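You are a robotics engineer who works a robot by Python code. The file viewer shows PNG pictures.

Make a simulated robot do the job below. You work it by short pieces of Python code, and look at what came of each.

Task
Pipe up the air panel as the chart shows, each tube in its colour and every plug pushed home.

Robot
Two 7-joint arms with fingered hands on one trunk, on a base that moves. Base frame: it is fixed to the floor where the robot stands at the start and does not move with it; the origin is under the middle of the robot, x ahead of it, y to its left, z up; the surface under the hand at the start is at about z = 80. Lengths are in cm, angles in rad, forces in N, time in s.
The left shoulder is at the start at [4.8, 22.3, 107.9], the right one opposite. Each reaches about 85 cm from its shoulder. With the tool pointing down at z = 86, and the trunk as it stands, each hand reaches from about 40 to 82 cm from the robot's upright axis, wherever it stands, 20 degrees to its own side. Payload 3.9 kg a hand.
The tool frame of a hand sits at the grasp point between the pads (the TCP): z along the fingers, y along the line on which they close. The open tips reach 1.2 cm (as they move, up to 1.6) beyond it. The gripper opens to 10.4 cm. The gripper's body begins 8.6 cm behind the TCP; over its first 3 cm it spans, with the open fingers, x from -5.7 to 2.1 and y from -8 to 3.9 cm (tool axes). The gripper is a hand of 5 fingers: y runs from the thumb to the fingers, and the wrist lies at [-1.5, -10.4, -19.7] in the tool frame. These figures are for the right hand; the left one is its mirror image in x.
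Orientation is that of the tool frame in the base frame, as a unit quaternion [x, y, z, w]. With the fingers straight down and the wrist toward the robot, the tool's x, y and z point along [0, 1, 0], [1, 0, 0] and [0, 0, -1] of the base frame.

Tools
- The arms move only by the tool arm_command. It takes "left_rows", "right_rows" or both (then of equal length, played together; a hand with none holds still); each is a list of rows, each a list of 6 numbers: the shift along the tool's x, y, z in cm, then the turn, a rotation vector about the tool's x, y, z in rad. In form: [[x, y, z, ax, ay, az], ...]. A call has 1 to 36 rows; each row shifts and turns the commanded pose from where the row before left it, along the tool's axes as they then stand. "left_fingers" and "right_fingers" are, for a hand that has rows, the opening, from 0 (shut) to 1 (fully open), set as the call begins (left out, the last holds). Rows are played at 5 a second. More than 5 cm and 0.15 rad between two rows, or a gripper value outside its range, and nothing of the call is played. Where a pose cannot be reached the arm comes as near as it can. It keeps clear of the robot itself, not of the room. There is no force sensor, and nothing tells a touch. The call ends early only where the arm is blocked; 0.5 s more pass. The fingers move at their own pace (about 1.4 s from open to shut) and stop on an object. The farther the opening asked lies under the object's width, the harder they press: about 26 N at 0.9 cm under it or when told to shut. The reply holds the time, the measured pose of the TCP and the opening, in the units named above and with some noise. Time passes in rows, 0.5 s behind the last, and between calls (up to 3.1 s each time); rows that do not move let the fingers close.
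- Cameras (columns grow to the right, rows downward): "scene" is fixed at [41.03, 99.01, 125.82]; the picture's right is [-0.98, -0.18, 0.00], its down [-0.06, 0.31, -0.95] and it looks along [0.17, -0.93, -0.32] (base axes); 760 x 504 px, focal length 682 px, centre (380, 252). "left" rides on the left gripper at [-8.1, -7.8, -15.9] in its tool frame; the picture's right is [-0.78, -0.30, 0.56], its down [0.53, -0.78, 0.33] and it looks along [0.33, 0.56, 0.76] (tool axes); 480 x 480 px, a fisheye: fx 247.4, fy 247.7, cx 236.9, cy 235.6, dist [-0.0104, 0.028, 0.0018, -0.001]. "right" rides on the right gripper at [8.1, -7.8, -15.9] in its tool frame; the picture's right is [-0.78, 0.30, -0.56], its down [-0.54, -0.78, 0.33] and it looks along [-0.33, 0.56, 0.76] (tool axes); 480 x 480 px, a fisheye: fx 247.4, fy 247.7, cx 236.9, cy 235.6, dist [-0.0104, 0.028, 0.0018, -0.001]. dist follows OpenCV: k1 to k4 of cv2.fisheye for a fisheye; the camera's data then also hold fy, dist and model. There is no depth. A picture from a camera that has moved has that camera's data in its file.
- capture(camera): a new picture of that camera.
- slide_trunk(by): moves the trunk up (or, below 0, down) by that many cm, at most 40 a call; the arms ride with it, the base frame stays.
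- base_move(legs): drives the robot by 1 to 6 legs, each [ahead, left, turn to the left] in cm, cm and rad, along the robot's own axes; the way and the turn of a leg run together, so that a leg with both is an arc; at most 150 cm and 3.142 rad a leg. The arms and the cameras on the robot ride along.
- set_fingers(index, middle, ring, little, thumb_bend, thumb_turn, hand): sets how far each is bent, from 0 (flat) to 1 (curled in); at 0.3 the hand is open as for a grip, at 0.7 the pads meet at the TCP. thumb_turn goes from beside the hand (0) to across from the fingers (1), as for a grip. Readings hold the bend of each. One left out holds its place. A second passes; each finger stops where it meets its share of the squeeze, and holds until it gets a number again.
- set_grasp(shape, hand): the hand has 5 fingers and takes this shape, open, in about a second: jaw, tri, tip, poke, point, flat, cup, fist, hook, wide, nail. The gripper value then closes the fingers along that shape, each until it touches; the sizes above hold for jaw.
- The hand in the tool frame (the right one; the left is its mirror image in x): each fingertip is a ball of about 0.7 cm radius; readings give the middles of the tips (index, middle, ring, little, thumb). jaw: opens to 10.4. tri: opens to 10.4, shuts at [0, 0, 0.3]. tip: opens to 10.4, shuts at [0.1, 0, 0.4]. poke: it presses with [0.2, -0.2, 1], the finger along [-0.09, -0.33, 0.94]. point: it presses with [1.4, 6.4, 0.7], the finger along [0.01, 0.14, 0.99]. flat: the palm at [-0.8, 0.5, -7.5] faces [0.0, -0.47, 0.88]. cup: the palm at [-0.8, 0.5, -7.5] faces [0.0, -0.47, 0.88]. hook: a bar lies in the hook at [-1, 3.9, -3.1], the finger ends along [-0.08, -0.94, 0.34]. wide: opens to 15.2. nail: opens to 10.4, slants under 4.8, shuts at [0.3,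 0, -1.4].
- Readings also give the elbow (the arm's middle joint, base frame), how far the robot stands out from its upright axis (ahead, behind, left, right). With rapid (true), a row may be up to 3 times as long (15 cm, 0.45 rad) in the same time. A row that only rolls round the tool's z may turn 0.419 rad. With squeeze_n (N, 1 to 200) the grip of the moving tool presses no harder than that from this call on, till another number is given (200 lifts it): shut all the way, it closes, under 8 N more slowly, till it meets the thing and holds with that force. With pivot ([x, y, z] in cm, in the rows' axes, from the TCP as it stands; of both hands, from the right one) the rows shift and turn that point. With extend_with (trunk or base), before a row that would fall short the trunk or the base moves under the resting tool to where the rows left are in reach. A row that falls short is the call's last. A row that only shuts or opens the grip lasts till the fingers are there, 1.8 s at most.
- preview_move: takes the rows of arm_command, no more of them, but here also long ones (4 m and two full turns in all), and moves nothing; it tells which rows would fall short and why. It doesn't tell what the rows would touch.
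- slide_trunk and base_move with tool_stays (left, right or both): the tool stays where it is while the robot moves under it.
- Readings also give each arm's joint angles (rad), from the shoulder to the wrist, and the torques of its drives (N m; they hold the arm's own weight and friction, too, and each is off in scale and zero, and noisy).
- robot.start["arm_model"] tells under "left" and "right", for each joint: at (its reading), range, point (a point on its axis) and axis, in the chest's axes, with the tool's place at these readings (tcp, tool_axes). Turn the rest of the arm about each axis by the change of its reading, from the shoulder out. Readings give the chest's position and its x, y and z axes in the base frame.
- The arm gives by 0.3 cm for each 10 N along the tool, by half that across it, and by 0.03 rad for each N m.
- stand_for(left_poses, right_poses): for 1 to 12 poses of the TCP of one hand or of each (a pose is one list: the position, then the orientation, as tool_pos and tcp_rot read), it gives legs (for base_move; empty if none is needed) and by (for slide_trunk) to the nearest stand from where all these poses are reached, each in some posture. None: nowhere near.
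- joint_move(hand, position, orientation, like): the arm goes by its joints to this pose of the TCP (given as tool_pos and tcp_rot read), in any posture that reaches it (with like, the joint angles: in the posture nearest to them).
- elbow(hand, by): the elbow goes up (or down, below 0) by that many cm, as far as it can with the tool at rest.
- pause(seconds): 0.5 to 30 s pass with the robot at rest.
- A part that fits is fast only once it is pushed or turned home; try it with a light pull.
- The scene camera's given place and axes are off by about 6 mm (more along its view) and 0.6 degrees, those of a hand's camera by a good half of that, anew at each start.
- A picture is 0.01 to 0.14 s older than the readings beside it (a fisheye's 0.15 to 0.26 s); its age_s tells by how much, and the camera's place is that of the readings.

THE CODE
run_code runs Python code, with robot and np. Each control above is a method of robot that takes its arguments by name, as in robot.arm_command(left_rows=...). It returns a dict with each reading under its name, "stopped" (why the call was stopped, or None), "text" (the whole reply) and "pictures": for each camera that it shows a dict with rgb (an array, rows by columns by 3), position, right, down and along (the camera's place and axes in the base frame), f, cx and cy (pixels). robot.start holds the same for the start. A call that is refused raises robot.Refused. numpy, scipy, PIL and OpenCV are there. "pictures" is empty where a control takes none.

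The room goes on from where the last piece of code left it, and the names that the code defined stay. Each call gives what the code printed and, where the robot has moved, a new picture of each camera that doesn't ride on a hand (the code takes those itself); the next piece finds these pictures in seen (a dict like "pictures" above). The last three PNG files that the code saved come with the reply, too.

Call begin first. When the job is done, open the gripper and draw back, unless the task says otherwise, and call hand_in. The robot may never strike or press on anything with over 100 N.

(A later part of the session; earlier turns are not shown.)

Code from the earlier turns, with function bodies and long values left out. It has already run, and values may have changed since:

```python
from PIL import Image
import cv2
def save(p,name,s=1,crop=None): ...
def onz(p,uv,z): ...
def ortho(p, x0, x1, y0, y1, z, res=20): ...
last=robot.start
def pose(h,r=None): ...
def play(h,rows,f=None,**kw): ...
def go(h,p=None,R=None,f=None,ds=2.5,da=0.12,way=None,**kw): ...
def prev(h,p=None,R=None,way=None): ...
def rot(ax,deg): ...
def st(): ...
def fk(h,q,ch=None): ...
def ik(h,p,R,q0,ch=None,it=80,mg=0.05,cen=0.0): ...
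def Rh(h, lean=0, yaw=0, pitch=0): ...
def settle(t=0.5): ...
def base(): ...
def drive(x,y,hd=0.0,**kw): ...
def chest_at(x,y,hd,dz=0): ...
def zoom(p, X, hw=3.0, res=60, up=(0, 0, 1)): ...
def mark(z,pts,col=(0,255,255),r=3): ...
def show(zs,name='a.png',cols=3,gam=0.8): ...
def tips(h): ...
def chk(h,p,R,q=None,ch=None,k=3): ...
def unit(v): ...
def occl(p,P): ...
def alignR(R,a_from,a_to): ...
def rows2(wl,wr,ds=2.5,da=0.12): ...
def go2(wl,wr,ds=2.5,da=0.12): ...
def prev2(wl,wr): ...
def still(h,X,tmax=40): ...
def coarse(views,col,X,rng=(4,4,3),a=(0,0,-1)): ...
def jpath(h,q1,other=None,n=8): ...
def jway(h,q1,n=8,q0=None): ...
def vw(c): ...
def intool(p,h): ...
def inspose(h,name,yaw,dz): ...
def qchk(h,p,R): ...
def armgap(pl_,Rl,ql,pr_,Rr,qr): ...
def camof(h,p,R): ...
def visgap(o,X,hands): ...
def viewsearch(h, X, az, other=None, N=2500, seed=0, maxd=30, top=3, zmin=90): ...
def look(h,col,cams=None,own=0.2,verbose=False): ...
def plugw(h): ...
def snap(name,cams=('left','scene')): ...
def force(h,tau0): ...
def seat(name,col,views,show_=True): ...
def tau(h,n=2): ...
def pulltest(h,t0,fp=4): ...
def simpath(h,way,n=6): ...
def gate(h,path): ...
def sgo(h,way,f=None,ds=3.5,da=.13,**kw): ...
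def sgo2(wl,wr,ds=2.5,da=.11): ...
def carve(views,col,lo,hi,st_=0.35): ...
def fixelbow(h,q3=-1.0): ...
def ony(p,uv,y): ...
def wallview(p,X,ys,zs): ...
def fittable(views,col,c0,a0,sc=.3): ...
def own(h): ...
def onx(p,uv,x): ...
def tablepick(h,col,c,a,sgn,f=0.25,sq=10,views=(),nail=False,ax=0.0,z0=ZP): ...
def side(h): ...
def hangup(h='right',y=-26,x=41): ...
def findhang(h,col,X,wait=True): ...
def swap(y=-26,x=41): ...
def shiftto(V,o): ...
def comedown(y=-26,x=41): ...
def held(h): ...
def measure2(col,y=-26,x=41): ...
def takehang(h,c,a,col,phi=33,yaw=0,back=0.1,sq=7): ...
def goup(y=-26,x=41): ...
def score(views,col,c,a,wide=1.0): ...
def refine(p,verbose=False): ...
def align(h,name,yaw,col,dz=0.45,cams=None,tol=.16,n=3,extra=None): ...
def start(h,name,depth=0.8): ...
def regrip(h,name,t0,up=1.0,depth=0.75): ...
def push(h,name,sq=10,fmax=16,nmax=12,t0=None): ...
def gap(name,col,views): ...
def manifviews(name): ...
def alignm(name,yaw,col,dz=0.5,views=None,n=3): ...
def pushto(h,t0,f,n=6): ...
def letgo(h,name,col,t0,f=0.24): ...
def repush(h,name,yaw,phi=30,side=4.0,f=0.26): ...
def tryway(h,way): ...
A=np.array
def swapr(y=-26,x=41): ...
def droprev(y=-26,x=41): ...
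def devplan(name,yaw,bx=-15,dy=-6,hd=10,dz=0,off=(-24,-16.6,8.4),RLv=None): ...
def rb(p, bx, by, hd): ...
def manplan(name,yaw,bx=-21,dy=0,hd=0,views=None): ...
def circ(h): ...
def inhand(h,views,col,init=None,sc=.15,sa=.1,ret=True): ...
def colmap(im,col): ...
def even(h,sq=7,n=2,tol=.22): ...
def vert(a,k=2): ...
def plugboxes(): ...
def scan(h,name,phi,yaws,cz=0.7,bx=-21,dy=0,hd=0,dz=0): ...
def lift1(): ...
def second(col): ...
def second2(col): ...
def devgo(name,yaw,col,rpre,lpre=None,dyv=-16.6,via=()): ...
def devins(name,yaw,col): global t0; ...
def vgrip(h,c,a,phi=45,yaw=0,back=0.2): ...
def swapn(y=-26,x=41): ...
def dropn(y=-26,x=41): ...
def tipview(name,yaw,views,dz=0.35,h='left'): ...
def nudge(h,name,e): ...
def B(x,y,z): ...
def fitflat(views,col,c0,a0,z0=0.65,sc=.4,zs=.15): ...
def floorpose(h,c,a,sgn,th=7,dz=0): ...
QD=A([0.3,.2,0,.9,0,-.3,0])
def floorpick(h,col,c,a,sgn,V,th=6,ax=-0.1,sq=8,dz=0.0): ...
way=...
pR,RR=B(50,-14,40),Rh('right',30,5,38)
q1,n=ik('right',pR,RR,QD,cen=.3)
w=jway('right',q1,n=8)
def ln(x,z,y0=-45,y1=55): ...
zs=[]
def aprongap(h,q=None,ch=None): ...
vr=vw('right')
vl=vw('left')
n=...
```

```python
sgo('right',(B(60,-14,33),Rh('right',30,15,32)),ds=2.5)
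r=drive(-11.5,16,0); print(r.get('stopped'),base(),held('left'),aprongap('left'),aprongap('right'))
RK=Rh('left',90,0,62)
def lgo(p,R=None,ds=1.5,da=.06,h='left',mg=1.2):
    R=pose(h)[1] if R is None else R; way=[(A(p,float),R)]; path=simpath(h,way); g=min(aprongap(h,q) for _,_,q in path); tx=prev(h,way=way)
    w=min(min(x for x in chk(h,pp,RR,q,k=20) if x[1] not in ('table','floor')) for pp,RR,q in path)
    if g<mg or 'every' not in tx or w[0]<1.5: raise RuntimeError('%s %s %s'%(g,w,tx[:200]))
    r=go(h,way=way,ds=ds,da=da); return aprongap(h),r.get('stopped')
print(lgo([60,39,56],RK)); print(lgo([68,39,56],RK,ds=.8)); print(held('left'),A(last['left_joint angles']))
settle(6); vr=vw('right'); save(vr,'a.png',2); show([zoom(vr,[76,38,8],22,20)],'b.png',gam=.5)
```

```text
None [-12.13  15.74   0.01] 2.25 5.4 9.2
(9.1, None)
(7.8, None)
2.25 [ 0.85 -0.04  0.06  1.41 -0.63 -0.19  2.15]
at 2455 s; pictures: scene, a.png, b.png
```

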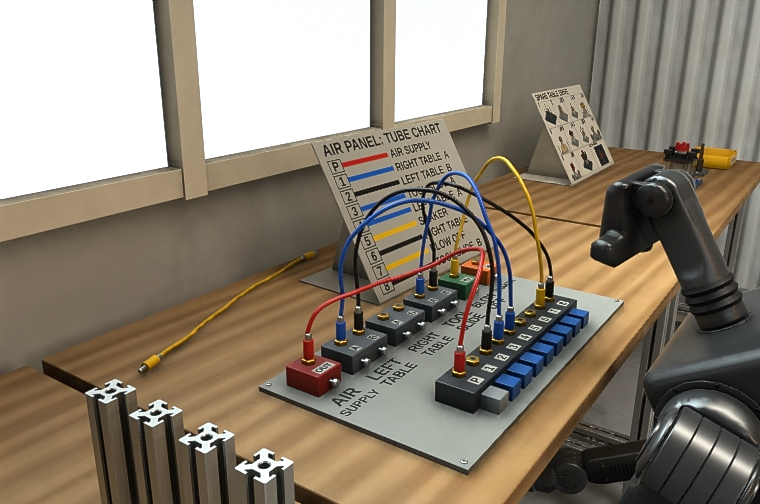

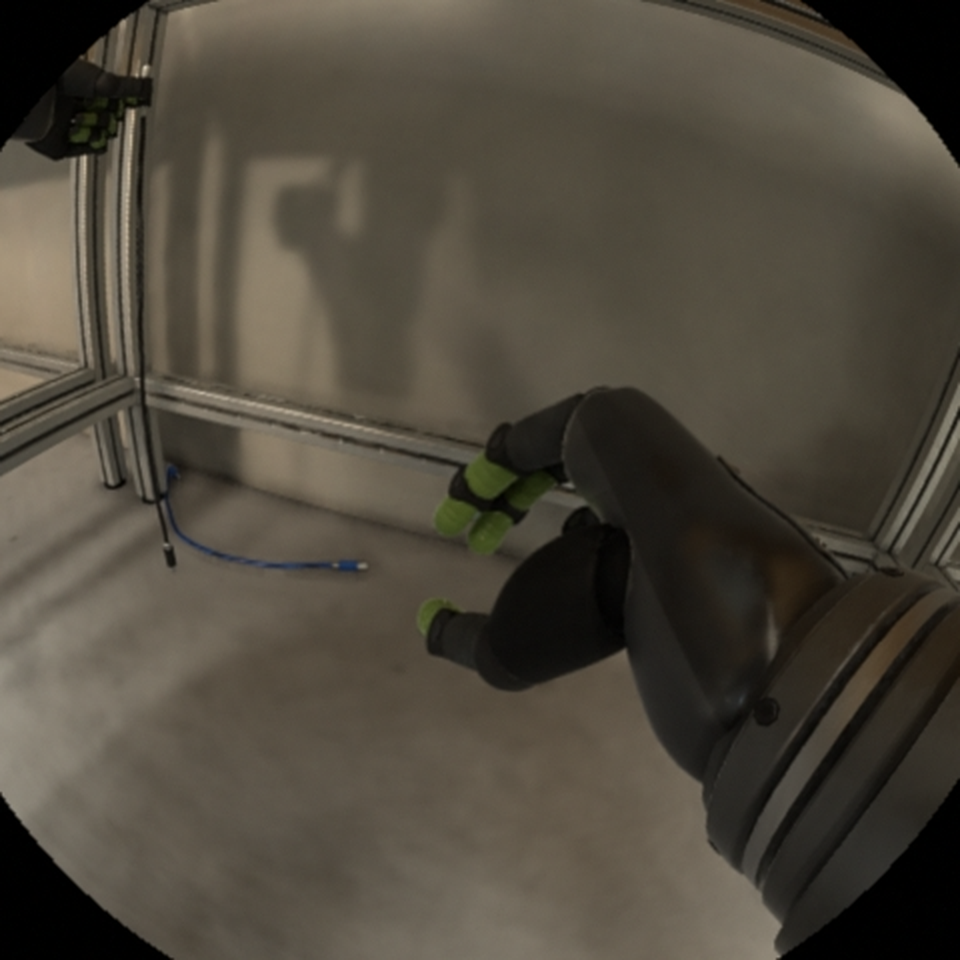

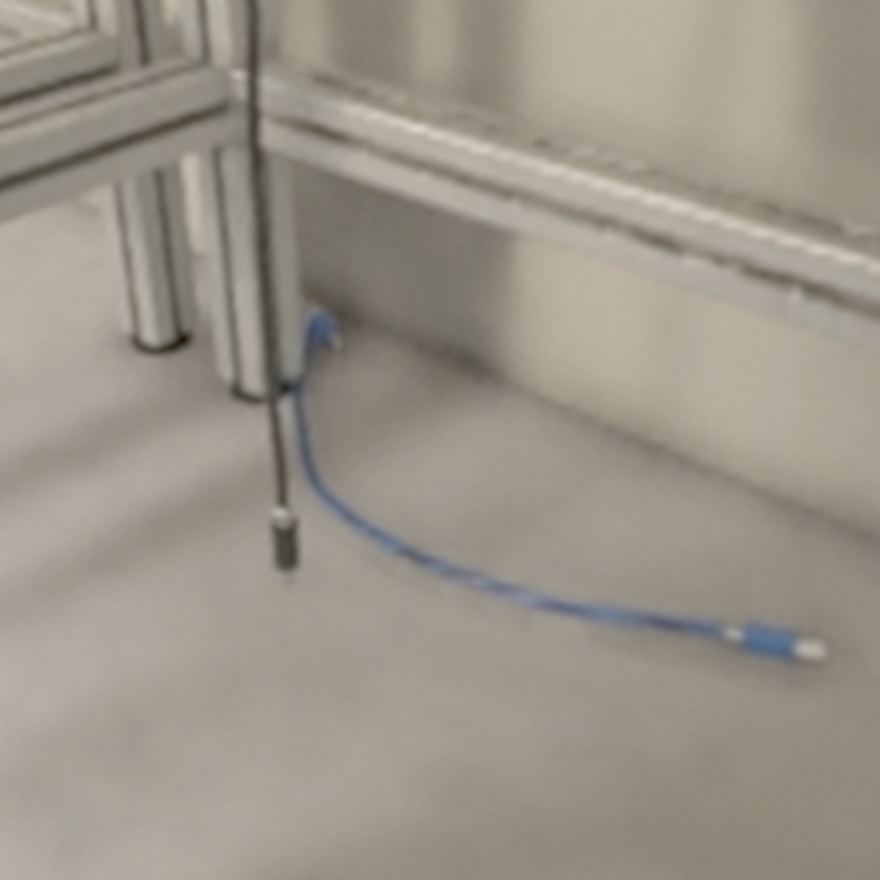

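```python
from PIL import ImageDraw
def fmap(v,x0=50,x1=95,y0=12,y1=64,z=0.3,res=14,pts=()):
    im=ortho(v,x0,x1,y0,y1,z,res).astype(np.float32); im=(255*(im/max(60,np.percentile(im,99.5)))**0.8).clip(0,255).astype(np.uint8); I=Image.fromarray(im); d=ImageDraw.Draw(I)
    for x in range(int(np.ceil(x0/5)*5),int(x1)+1,5):
        for y in range(int(np.ceil(y0/5)*5),int(y1)+1,5): u,w=(y1-y)*res,(x1-x)*res; d.line([u-2,w,u+2,w],fill=(255,0,0)); d.line([u,w-2,u,w+2],fill=(255,0,0))
        d.text((1,(x1-x)*res-5),str(x),fill=(255,255,0))
    for y in range(int(np.ceil(y0/5)*5),int(y1)+1,5): d.text(((y1-y)*res-5,im.shape[0]-11),str(y),fill=(255,255,0))
    for p in pts: u,w=(y1-p[1])*res,(x1-p[0])*res; d.ellipse([u-4,w-4,u+4,w+4],outline=(0,255,0))
    return dict(rgb=np.array(I))
def bluetrace(v,x0=20,x1=93,y0=0,y1=62,res=4):
    im=ortho(v,x0,x1,y0,y1,.3,res).astype(np.float32); m=((im[...,2]-im[...,0])/(im.max(2)+8))>0.10
    r,c_=np.nonzero(m); return np.c_[x1-r/res,y1-c_/res]
show([fmap(vr)],gam=1)
T=bluetrace(vr); print([(y,float(T[np.abs(T[:,1]-y)<.5,0].mean().round(1))) for y in range(22,56,3) if (np.abs(T[:,1]-y)<.5).any()])
zz=zoom(vr,[76,38,8],22,20)
for z_ in (3.5,4.5,5.5): print(onz(zz,(285,545),z_))
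print(pose('left')[0],tips('left')[[0,4]].mean(0),vr['position'])
print('leg foot',onz(zz,(268,402),0),'rail top front',onx(zz,(560,190),79.5),'bottom',onx(zz,(560,235),79.5))
```

```text
[(22, 81.9), (25, 64.6), (28, 62.2), (31, 57.2), (34, 69.8), (37, 75.8), (40, 75.4), (43, 75.6), (46, 75.9), (49, 77.2), (52, 79.4)]
[68.81 42.01  3.5 ]
[67.96 41.02  4.5 ]
[67.11 40.02  5.5 ]
[68.01 39.02 55.73] [66.66 39.57 56.  ] [33.66  0.63 44.96]
leg foot [81.24 57.2   0.  ] rail top front [79.5  33.96 21.35] bottom [79.5  33.83 19.21]
at 2455 s; pictures: a.png
```

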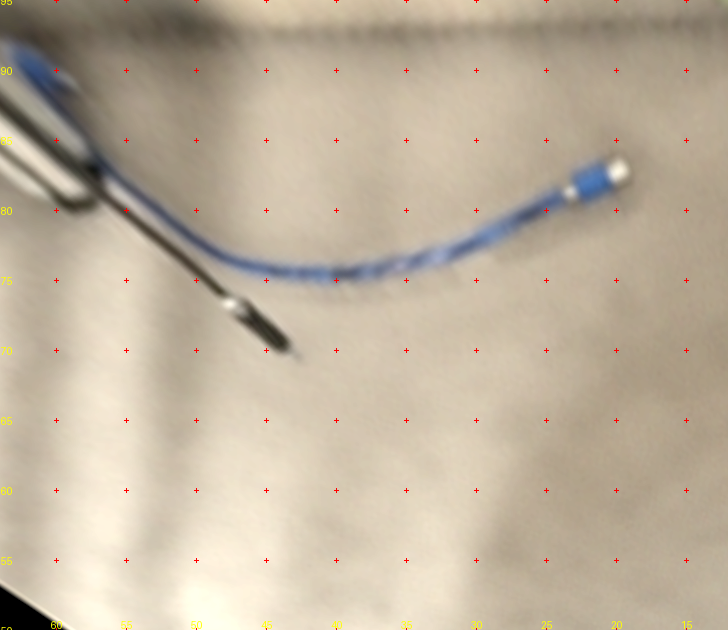

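```python
def Rex(e,hp):
    e=unit(e); h=unit(A(hp,float)-e*(e@A(hp,float))); n=np.cross(h,e); return A([e,.47*h+.883*n,.883*h-.47*n]).T/[1,1.0003,1.0003]
sgo('right',(A([47,-4,31.]),Rh('right',30,15,32)),ds=2.5) if False else lgo([47,-4,31],Rh('right',30,15,32),h='right',ds=2.5)
r=drive(-10.3,base()[1],0); print(base(),aprongap('left'))
R8=rot('y',-7)@RK
print(lgo([72,38.5,56],R8,ds=.6,da=.03)); print(lgo([76,38.5,56],R8,ds=.4)); print(held('left'),A(last['left_joint angles']))
def peek(X=(76,38,8),hw=20):
    global vr
    vr=vw('right'); zz=zoom(vr,X,hw,364/hw); im=zz['rgb'].astype(np.float32); zz['rgb']=(255*(im/np.percentile(im,99.5))**.8).clip(0,255).astype(np.uint8); return zz
settle(6); zz=peek(); show([zz,fmap(vr,y0=12,y1=64,x0=43,x1=95)],gam=1)
```

```text
Traceback (most recent call last):
  File "code200", line 3, in <module>
    sgo('right',(A([47,-4,31.]),Rh('right',30,15,32)),ds=2.5) if False else lgo([47,-4,31],Rh('right',30,15,32),h='right',ds=2.5)
                                                                            ~~~^^^^^^^^^^^^^^^^^^^^^^^^^^^^^^^^^^^^^^^^^^^^^^^^^^
  File "code198", line 7, in lgo
    if g<mg or 'every' not in tx or w[0]<1.5: raise RuntimeError('%s %s %s'%(g,w,tx[:200]))
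                                              ^^^^^^^^^^^^^^^^^^^^^^^^^^^^^^^^^^^^^^^^^^^^^
RuntimeError: 8.9 (-17.3, 'chart', 'iDIP') every row is in reach
right fingertips at the last pose, as now bent (base frame): [[42.7, -23.4, 32.0], [42.5, -24.9, 31.2], [36.6, -27.2, 33.5], [36.0, -28.3, 33.4], [39.3, -22.6, 29.8]]
at 2455 s; pictures: scene
```

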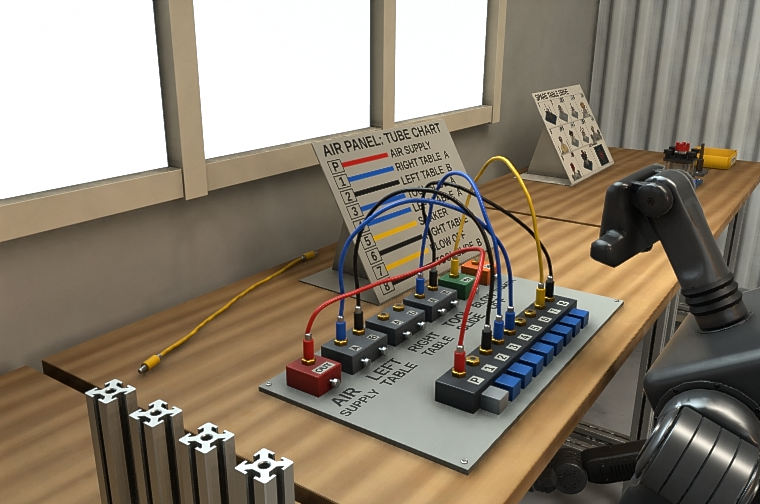

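```python
def lgo(p,R=None,ds=1.5,da=.06,h='left',mg=1.2):
    R=pose(h)[1] if R is None else R; way=[(A(p,float),R)]; path=simpath(h,way); g=min(aprongap(h,q) for _,_,q in path); tx=prev(h,way=way)
    w=min(min(x for x in chk(h,pp,RR,q,k=40) if x[1] not in ('table','floor','chart')) for pp,RR,q in path)
    o='left' if h=='right' else 'right'; O=(*pose(o),np.array(last[o+'_joint angles'])); gp=min((armgap(*x,*O) if h=='left' else armgap(*O,*x)) for x in path)
    if g<mg or 'every' not in tx or w[0]<1.5 or gp[0]<1.5: raise RuntimeError('%s %s %s %s'%(g,w,gp,tx[:200]))
    r=go(h,way=way,ds=ds,da=da); return aprongap(h),r.get('stopped')
lgo([47,-4,31],Rh('right',30,15,32),h='right',ds=2.5)
r=drive(-10.3,base()[1],0); print(base(),aprongap('left'))
R8=rot('y',-7)@RK
print(lgo([72,38.5,56],R8,ds=.6,da=.03)); print(lgo([76,38.5,56],R8,ds=.4)); print(held('left'),A(last['left_joint angles']))
def peek(X=(76,38,8),hw=20):
    global vr
    vr=vw('right'); zz=zoom(vr,X,hw,364/hw); im=zz['rgb'].astype(np.float32); zz['rgb']=(255*(im/np.percentile(im,99.5))**.8).clip(0,255).astype(np.uint8); return zz
settle(6); zz=peek(); show([zz,fmap(vr,y0=12,y1=64,x0=43,x1=95)],gam=1)
```

```text
[-9.99 15.85  0.01] 6.1
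off by 0.45 cm 0.003 rad
(4.7, None)
(2.7, None)
2.25 [ 1.1  -0.17  0.34  0.99 -0.48  0.2   1.75]
at 2468 s; pictures: scene, a.png
```

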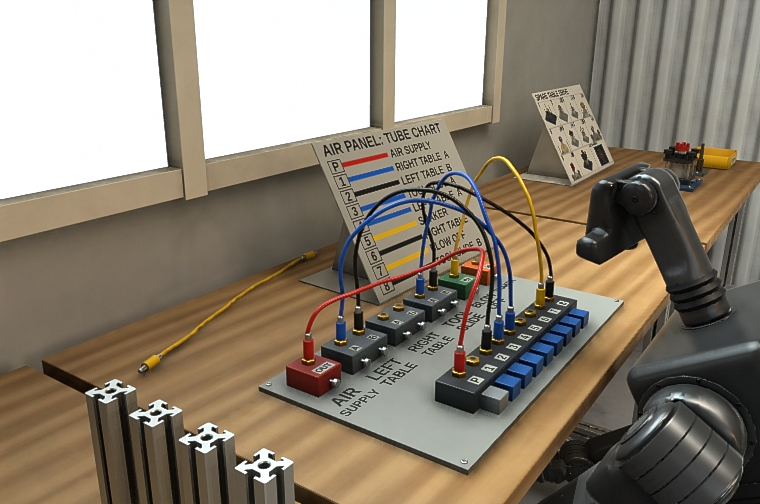

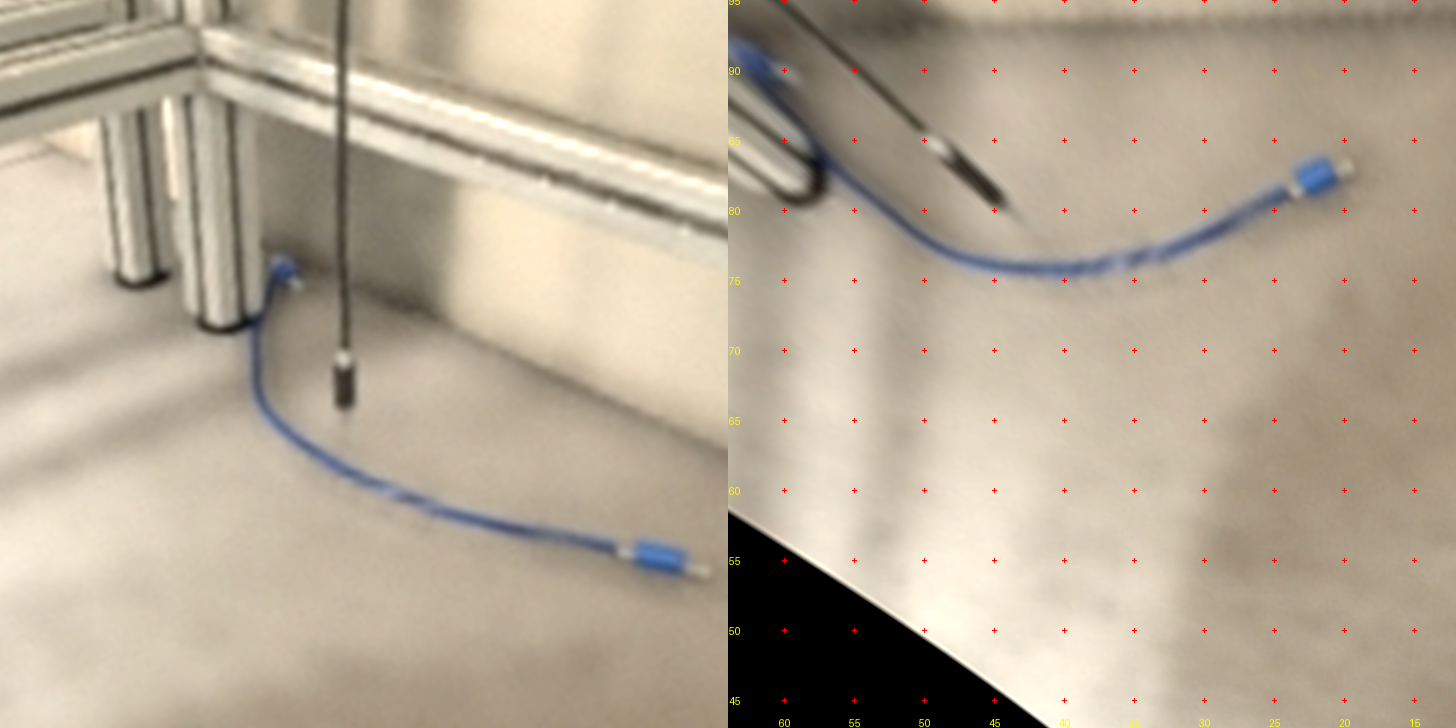

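```python
R10=rot('y',-10)@RK
print(lgo([73,38.5,56],R10,ds=.25,da=.01)); settle(10); z1=peek()
p,R=pose('left'); ds_=[A([3.2,0,0]),A([0,0,0]),A([0,0,-1.6]),A([-.3,-.6,-2.0])]
pe=p+np.sum(ds_,0); q,n=ik('left',pe,R,last['left_joint angles']); print(aprongap('left',q),n)
assert aprongap('left',q)>1.2
r=play('left',[list(map(float,np.r_[R.T@d,0,0,0])) for d in ds_]); print(r.get('stopped'),held('left'),aprongap('left'))
settle(1.5); zz=peek(); show([zz,fmap(vr,y0=12,y1=64,x0=43,x1=95)],gam=1)
```

```text
(4.6, None)
2.2 2.46531616309339e-05
None 2.23 2.0
at 2483 s; pictures: scene, a.png
```

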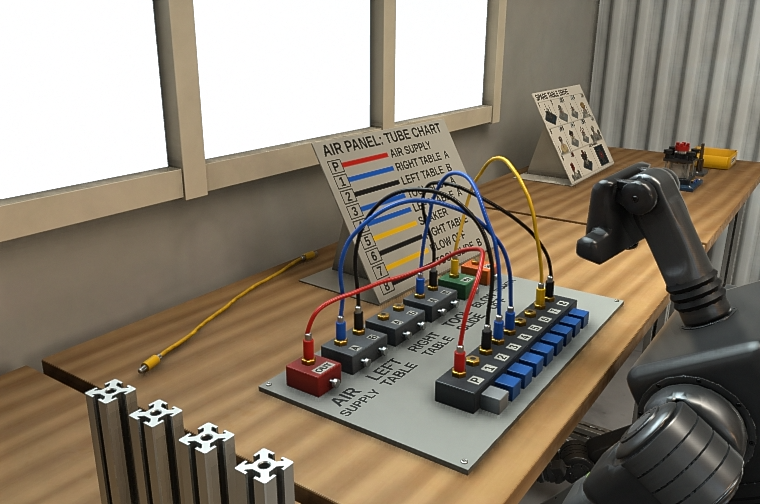

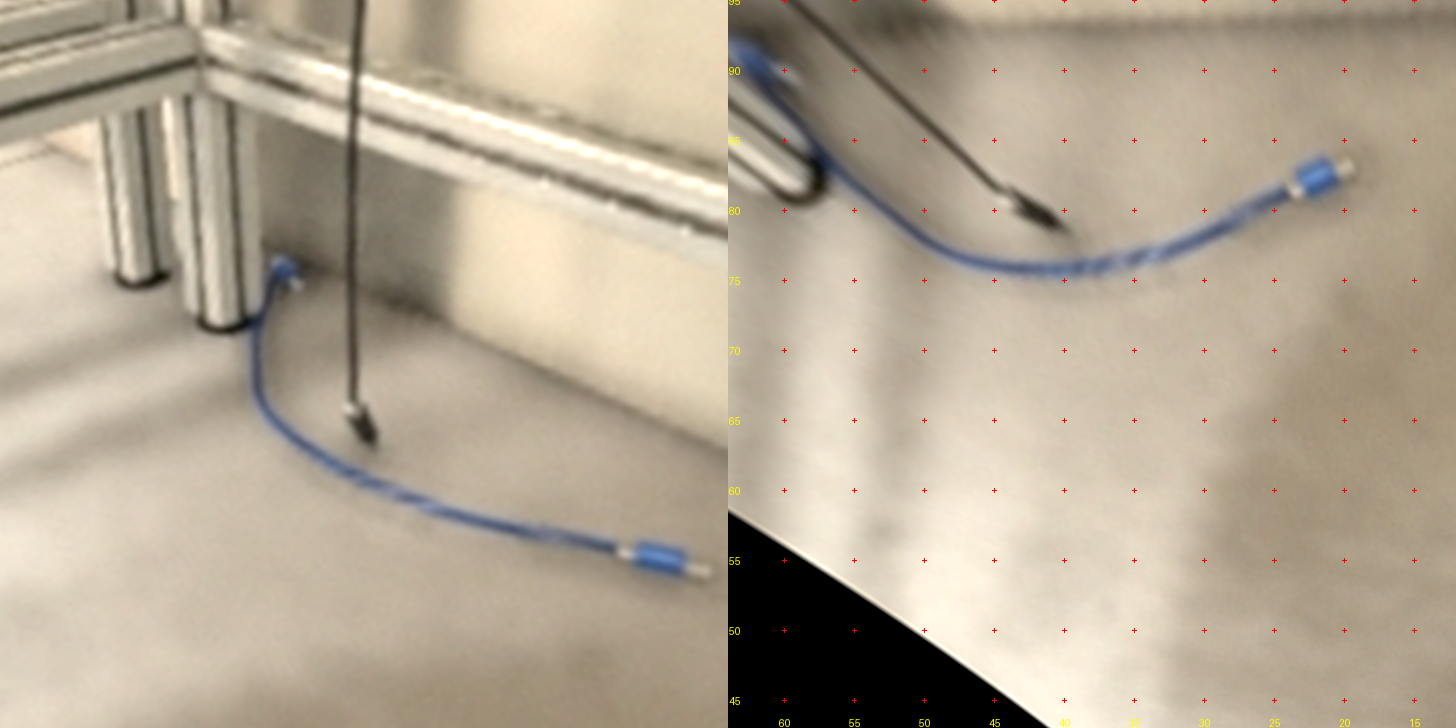

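```python
print(lgo([75.8,39.5,47.5],rot('y',-3)@RK,ds=.6,da=.02),held('left'))
settle(1); zz=peek(); show([zz,fmap(vr,y0=12,y1=64,x0=43,x1=95)],gam=1)
```

```text
(1.8, None) 2.23
at 2487 s; pictures: scene, a.png
```

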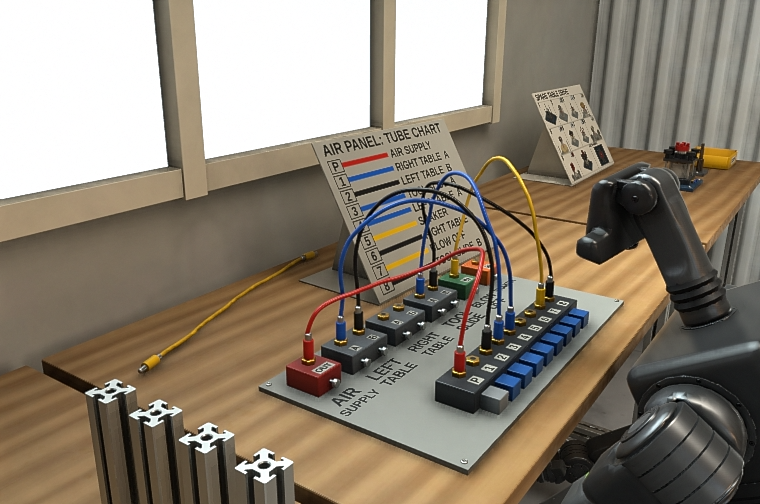

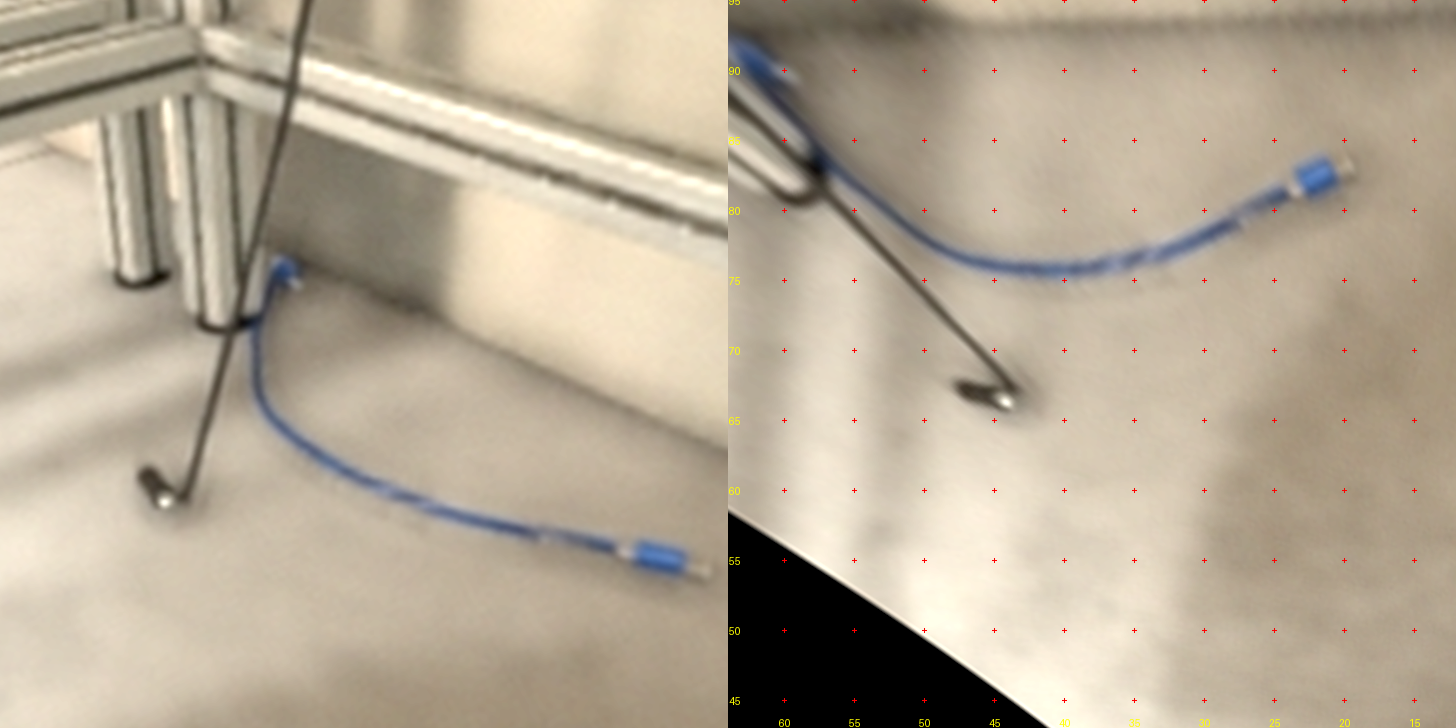

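```python
zs=[]
for i in range(3):
    settle(1.0); zz=peek((70,42,6),16); zs.append(dict(rgb=cv2.resize(zz['rgb'],(500,500))))
show(zs,gam=1); print(held('left'))
```

```text
2.23
at 2490 s; pictures: scene, a.png
```

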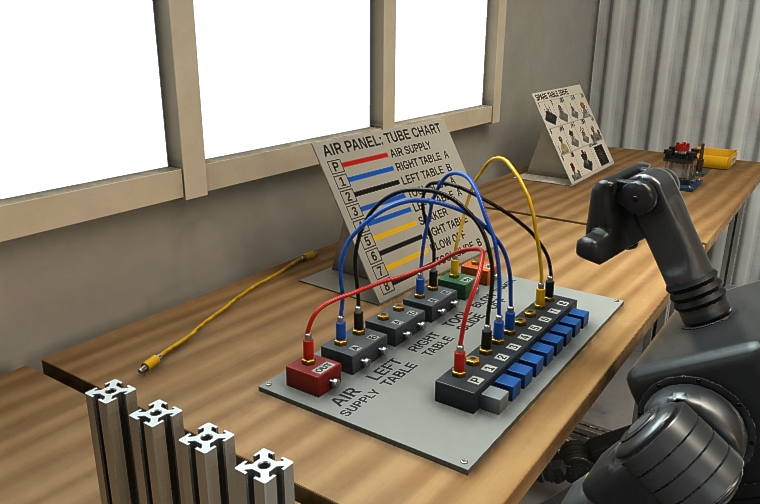

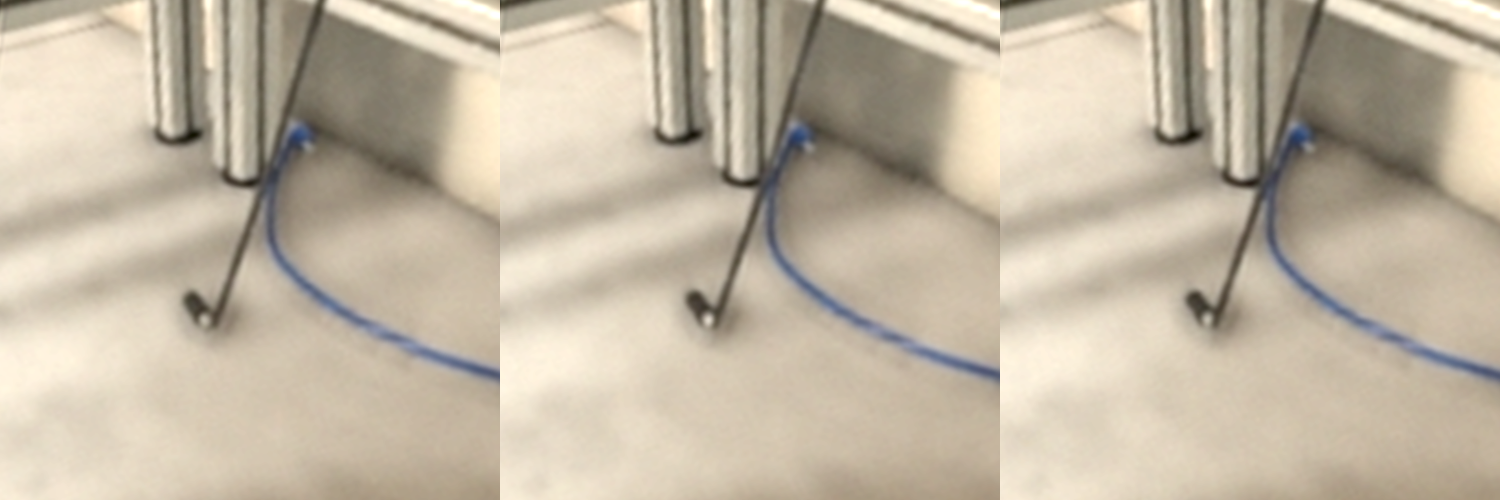

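```python
def playw(h,ds_):
    R=pose(h)[1]; return play(h,[list(map(float,np.r_[R.T@A(d,float),0,0,0])) for d in ds_])
print(lgo([67,40,56],R10,ds=1.0,da=.03),held('left')); zs=[]
for nz in (0,1,2):
    lgo([56,38.5,55.3],R10,ds=.5); settle(12)
    r=playw('left',[[3,0,0],[3,0,0]]+[[0,0,0]]*nz+[[0,0,-1.8],[-1.5,0,-1.0]]); settle(1); vr=vw('right'); print(pose('left')[0],held('left'))
    zs.append(fmap(vr,x0=50,x1=80,y0=28,y1=58,res=15))
    lgo([60,38.5,55.3],R10,ds=.5)
show(zs,gam=1)
```

```text
(6.7, None) 2.27
[60.47 38.7  52.54] 2.31
[60.4  38.41 52.59] 2.31
[60.26 38.6  52.44] 2.31
at 2551 s; pictures: scene, a.png
```

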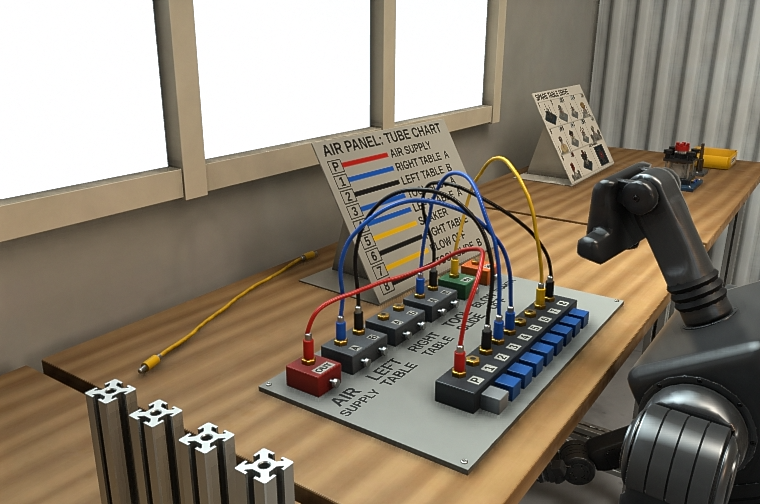

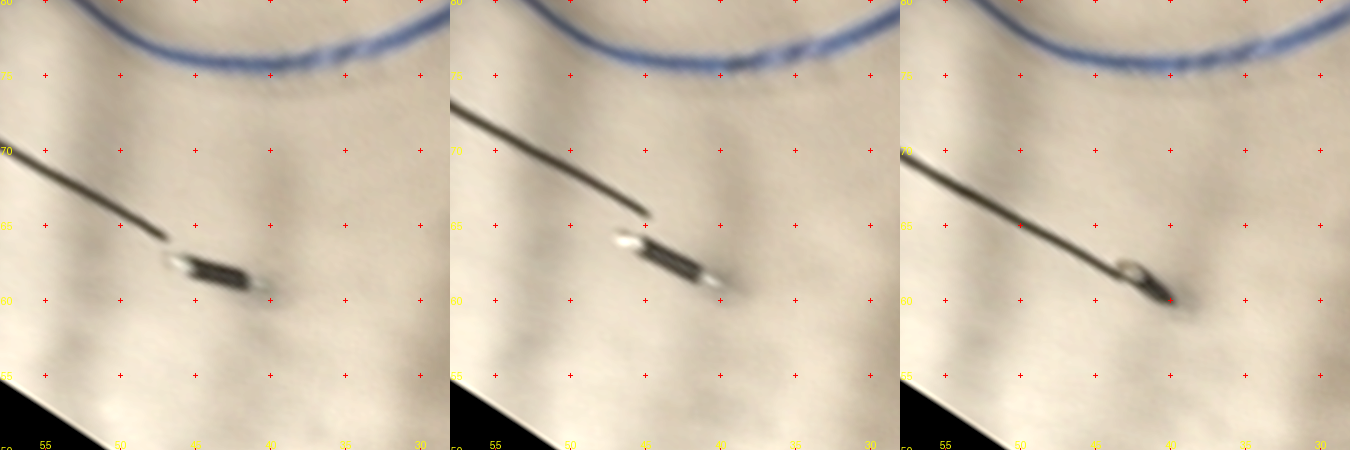

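```python
zs=[]
for nz in (0,1,2):
    lgo([54,38.5,54],R10,ds=.5); settle(12)
    r=playw('left',[[3,0,0],[3,0,0]]+[[0,0,0]]*nz+[[0,0,-2.6],[-3,0,-2.4],[-3,0,-2]]); settle(2); vr=vw('right'); print(pose('left')[0],held('left'))
    zs.append(fmap(vr,x0=46,x1=76,y0=28,y1=58,res=15))
    lgo([58,38.5,54],R10,ds=.8)
show(zs,gam=1)
```

```text
[54.15 38.2  47.17] 2.31
[54.01 38.85 46.63] 2.31
[54.11 38.22 46.84] 2.31
at 2616 s; pictures: scene, a.png
```

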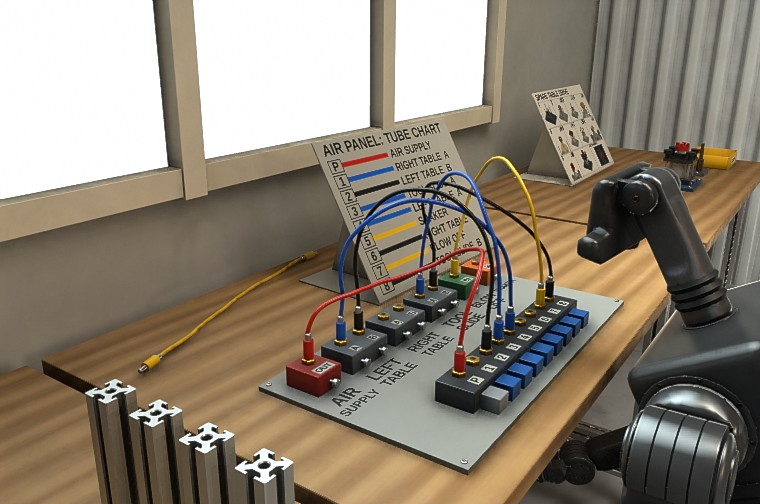

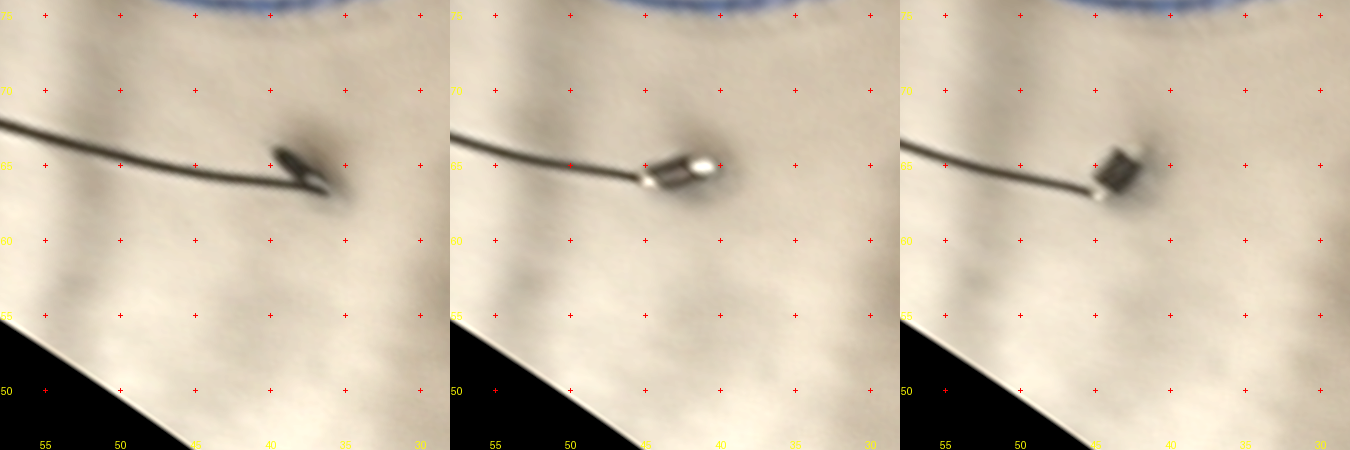

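```python
lgo([69.5,38.5,54.3],R10,ds=.4); settle(14)
p,R=pose('left'); q,n=ik('left',p+[6,0,-2.6],R,last['left_joint angles']); print(aprongap('left',q)); assert aprongap('left',q)>1.2
r=playw('left',[[3,0,0],[3,0,0],[0,0,0],[-.3,0,-2.7],[-3,0,-2.4],[-3,0,-2]]); settle(2); print(r.get('stopped'),pose('left')[0],held('left'))
zz=peek(); show([zz,fmap(vr,y0=12,y1=64,x0=43,x1=95)],gam=1)
```

```text
1.9
None [69.37 38.72 47.46] 2.25
at 2643 s; pictures: scene, a.png
```

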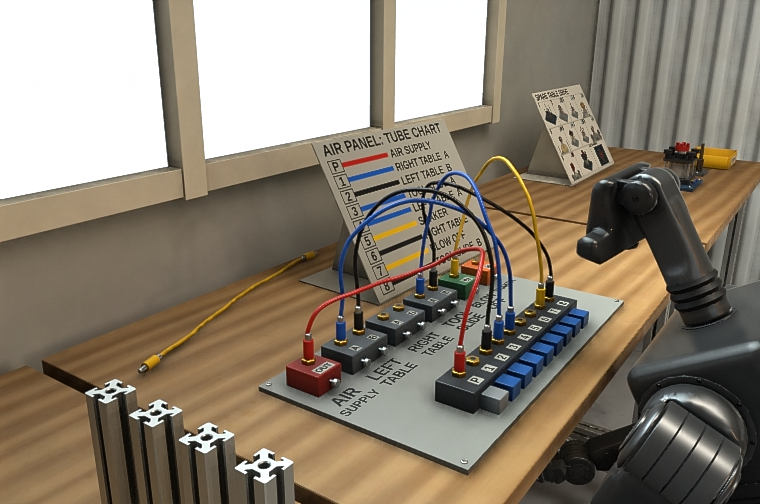

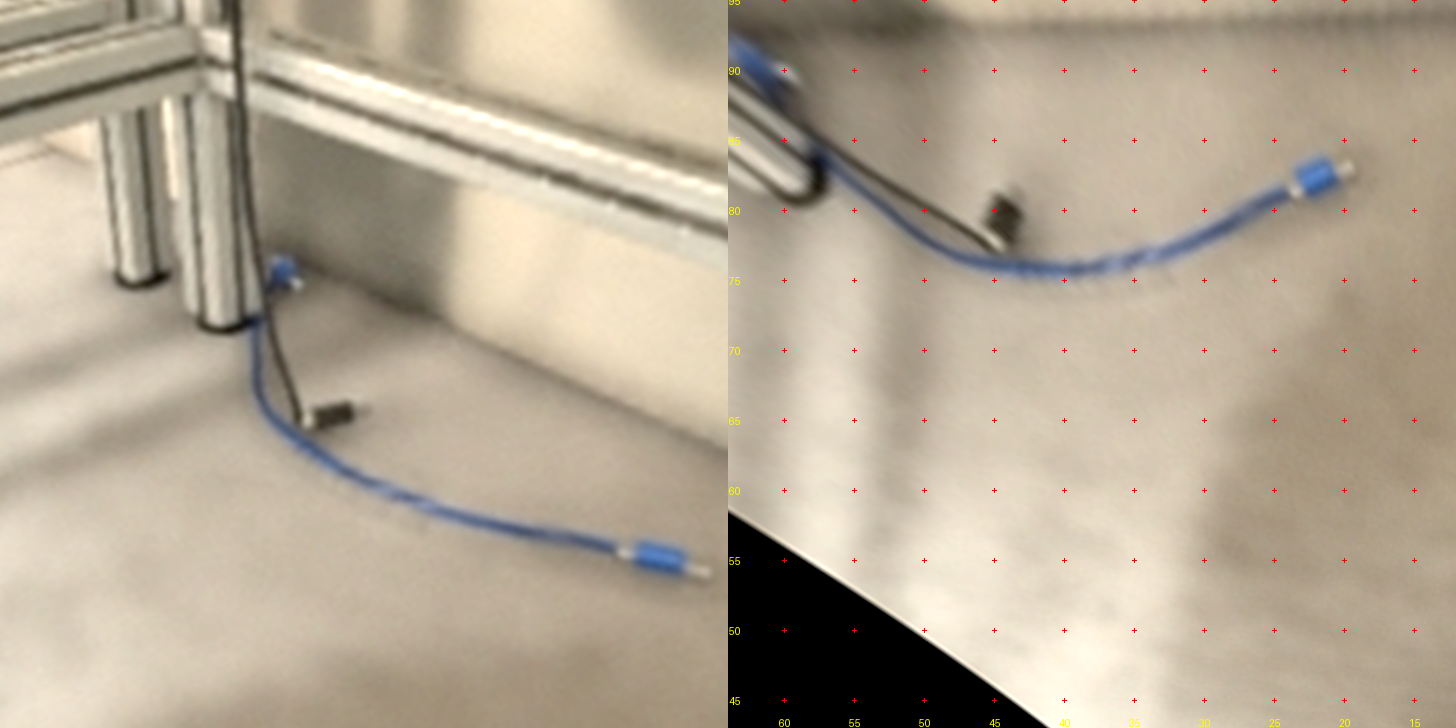

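```python
wy=[(A([62,41,42.]),Rex([.3,0,-.95],[1,-.3,0])),(A([53,41,34.]),Rex([.45,0,-.89],[.6,-.8,0])),(A([44,41,25.]),Rex([.62,0,-.78],[.2,-1,-.3])),(A([37,41,16.]),Rex([.8,0,-.6],[0,-.8,-.7]))]
path=simpath('left',wy)
for p,R,q in path[5::6]: print(p,q,'%.2f'%np.linalg.norm(fk('left',q)[0]-p),aprongap('left',q),[x for x in chk('left',p,R,q,k=40) if x[1] not in ('table','floor','chart')][0])
print(prev('left',way=wy)[:200])
```

```text
[62. 41. 42.] [ 0.97  0.33 -0.69  0.58  0.61  1.    1.6 ] 0.00 5.0 (0.2, 'legL', 'elbow')
[53. 41. 34.] [ 0.78  0.86 -0.99  1.3   0.18  1.03  1.78] 17.96 7.1 (-5.6, 'legL', 'fa2')
[44. 41. 25.] [ 0.54  0.12  0.74  1.43 -1.83  1.96  2.05] 18.16 7.6 (-6.2, 'legL', 'fa3')
[37. 41. 16.] [ 2.92  2.52 -2.52  1.82  1.8  -1.56 -1.4 ] 34.55 7.9 (-3.7, 'sideL', 'flange')
left hand would fall short: row 2, 3, 4 (row 2: the arm is stretched; short by 9.8 cm and 0.576 rad; no clear posture reaches the last pose from here; with extend_with the robot looks for a place from
at 2643 s; pictures: scene
```

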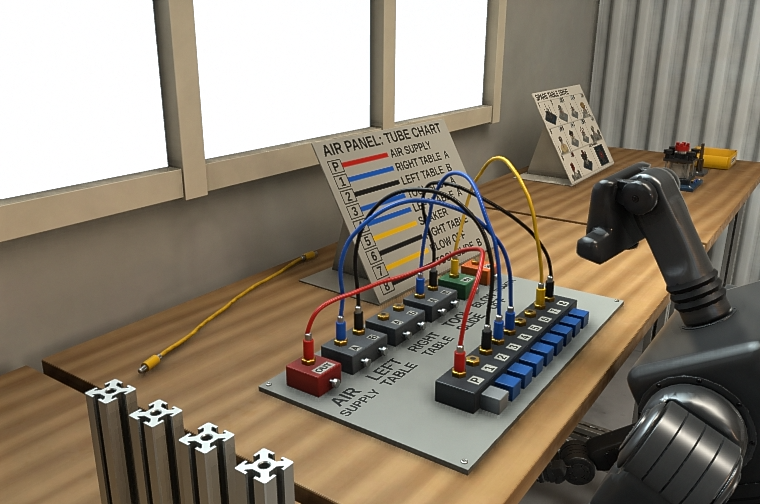

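```python
for p in ([62,41,42],[54,42,35],[47,42,29.5]):
    print(lgo(p,R10,ds=1.2),held('left'),A(last['left_joint angles']))
settle(1); zz=peek((68,40,8),24); show([zz,fmap(vr,y0=12,y1=64,x0=43,x1=95)],gam=1)
for p,al in (([41,42,25],8),([40,42,22],0),([40,42,19],-10),([39,42,16],-20)): print(p,al,prev('left',A(p,float),rot('y',-al)@RK)[:90])
```

```text
(7.0, None) 2.25 [ 0.77  0.23 -0.38  0.94  0.84  0.72  1.14]
(7.3, None) 2.25 [ 0.66  0.23 -0.44  0.8   0.78  0.95  1.28]
(7.4, None) 2.25 [ 0.64  0.18 -0.49  0.54  0.72  1.2   1.42]
[41, 42, 25] 8 left hand would fall short: row 1 (row 1: joint 4 at its end (1 is at the shoulder); short
[40, 42, 22] 0 left hand would fall short: row 1 (row 1: joint 4 at its end (1 is at the shoulder); short
[40, 42, 19] -10 every row is in reach
left fingertips at the last pose, as now bent (base frame): [[54.2, 
[39, 42, 16] -20 every row is in reach
left fingertips at the last pose, as now bent (base frame): [[53.3,
at 2650 s; pictures: scene, a.png
```

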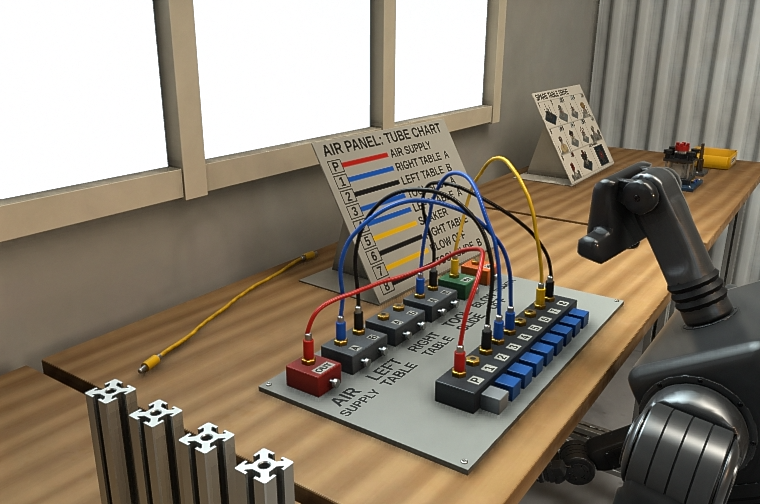

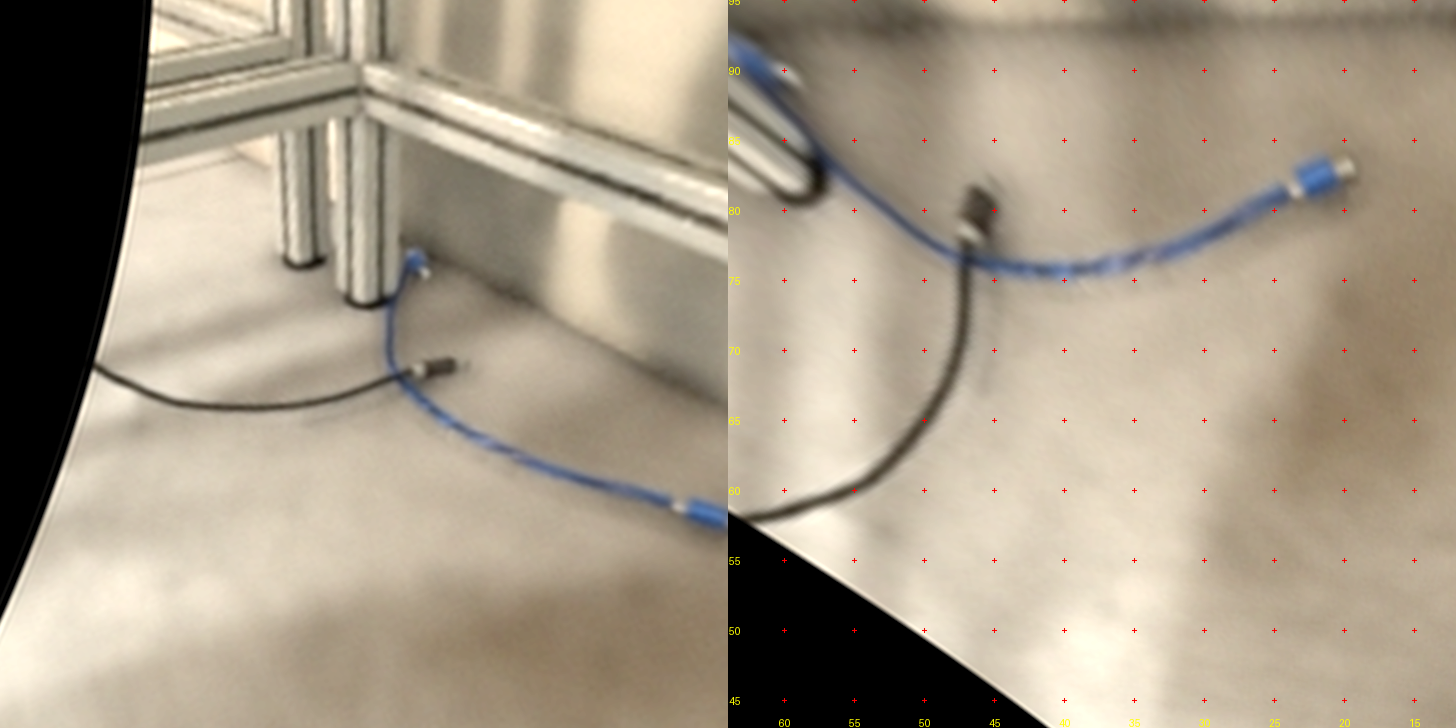

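```python
lgo([44,42,24],rot('y',4)@RK,ds=1); lgo([41,42,19.5],rot('y',10)@RK,ds=1); print(held('left')); zs=[]
settle(); vr=vw('right'); zs.append(fmap(vr,x0=55,x1=95,y0=17,y1=62,res=11))
for x in (37,33):
    lgo([x,42,19],ds=.5); settle(); print(held('left')); vr=vw('right'); zs.append(fmap(vr,x0=55,x1=95,y0=17,y1=62,res=11))
show(zs,gam=1)
```

```text
2.25
2.39
2.37
at 2660 s; pictures: scene, a.png
```

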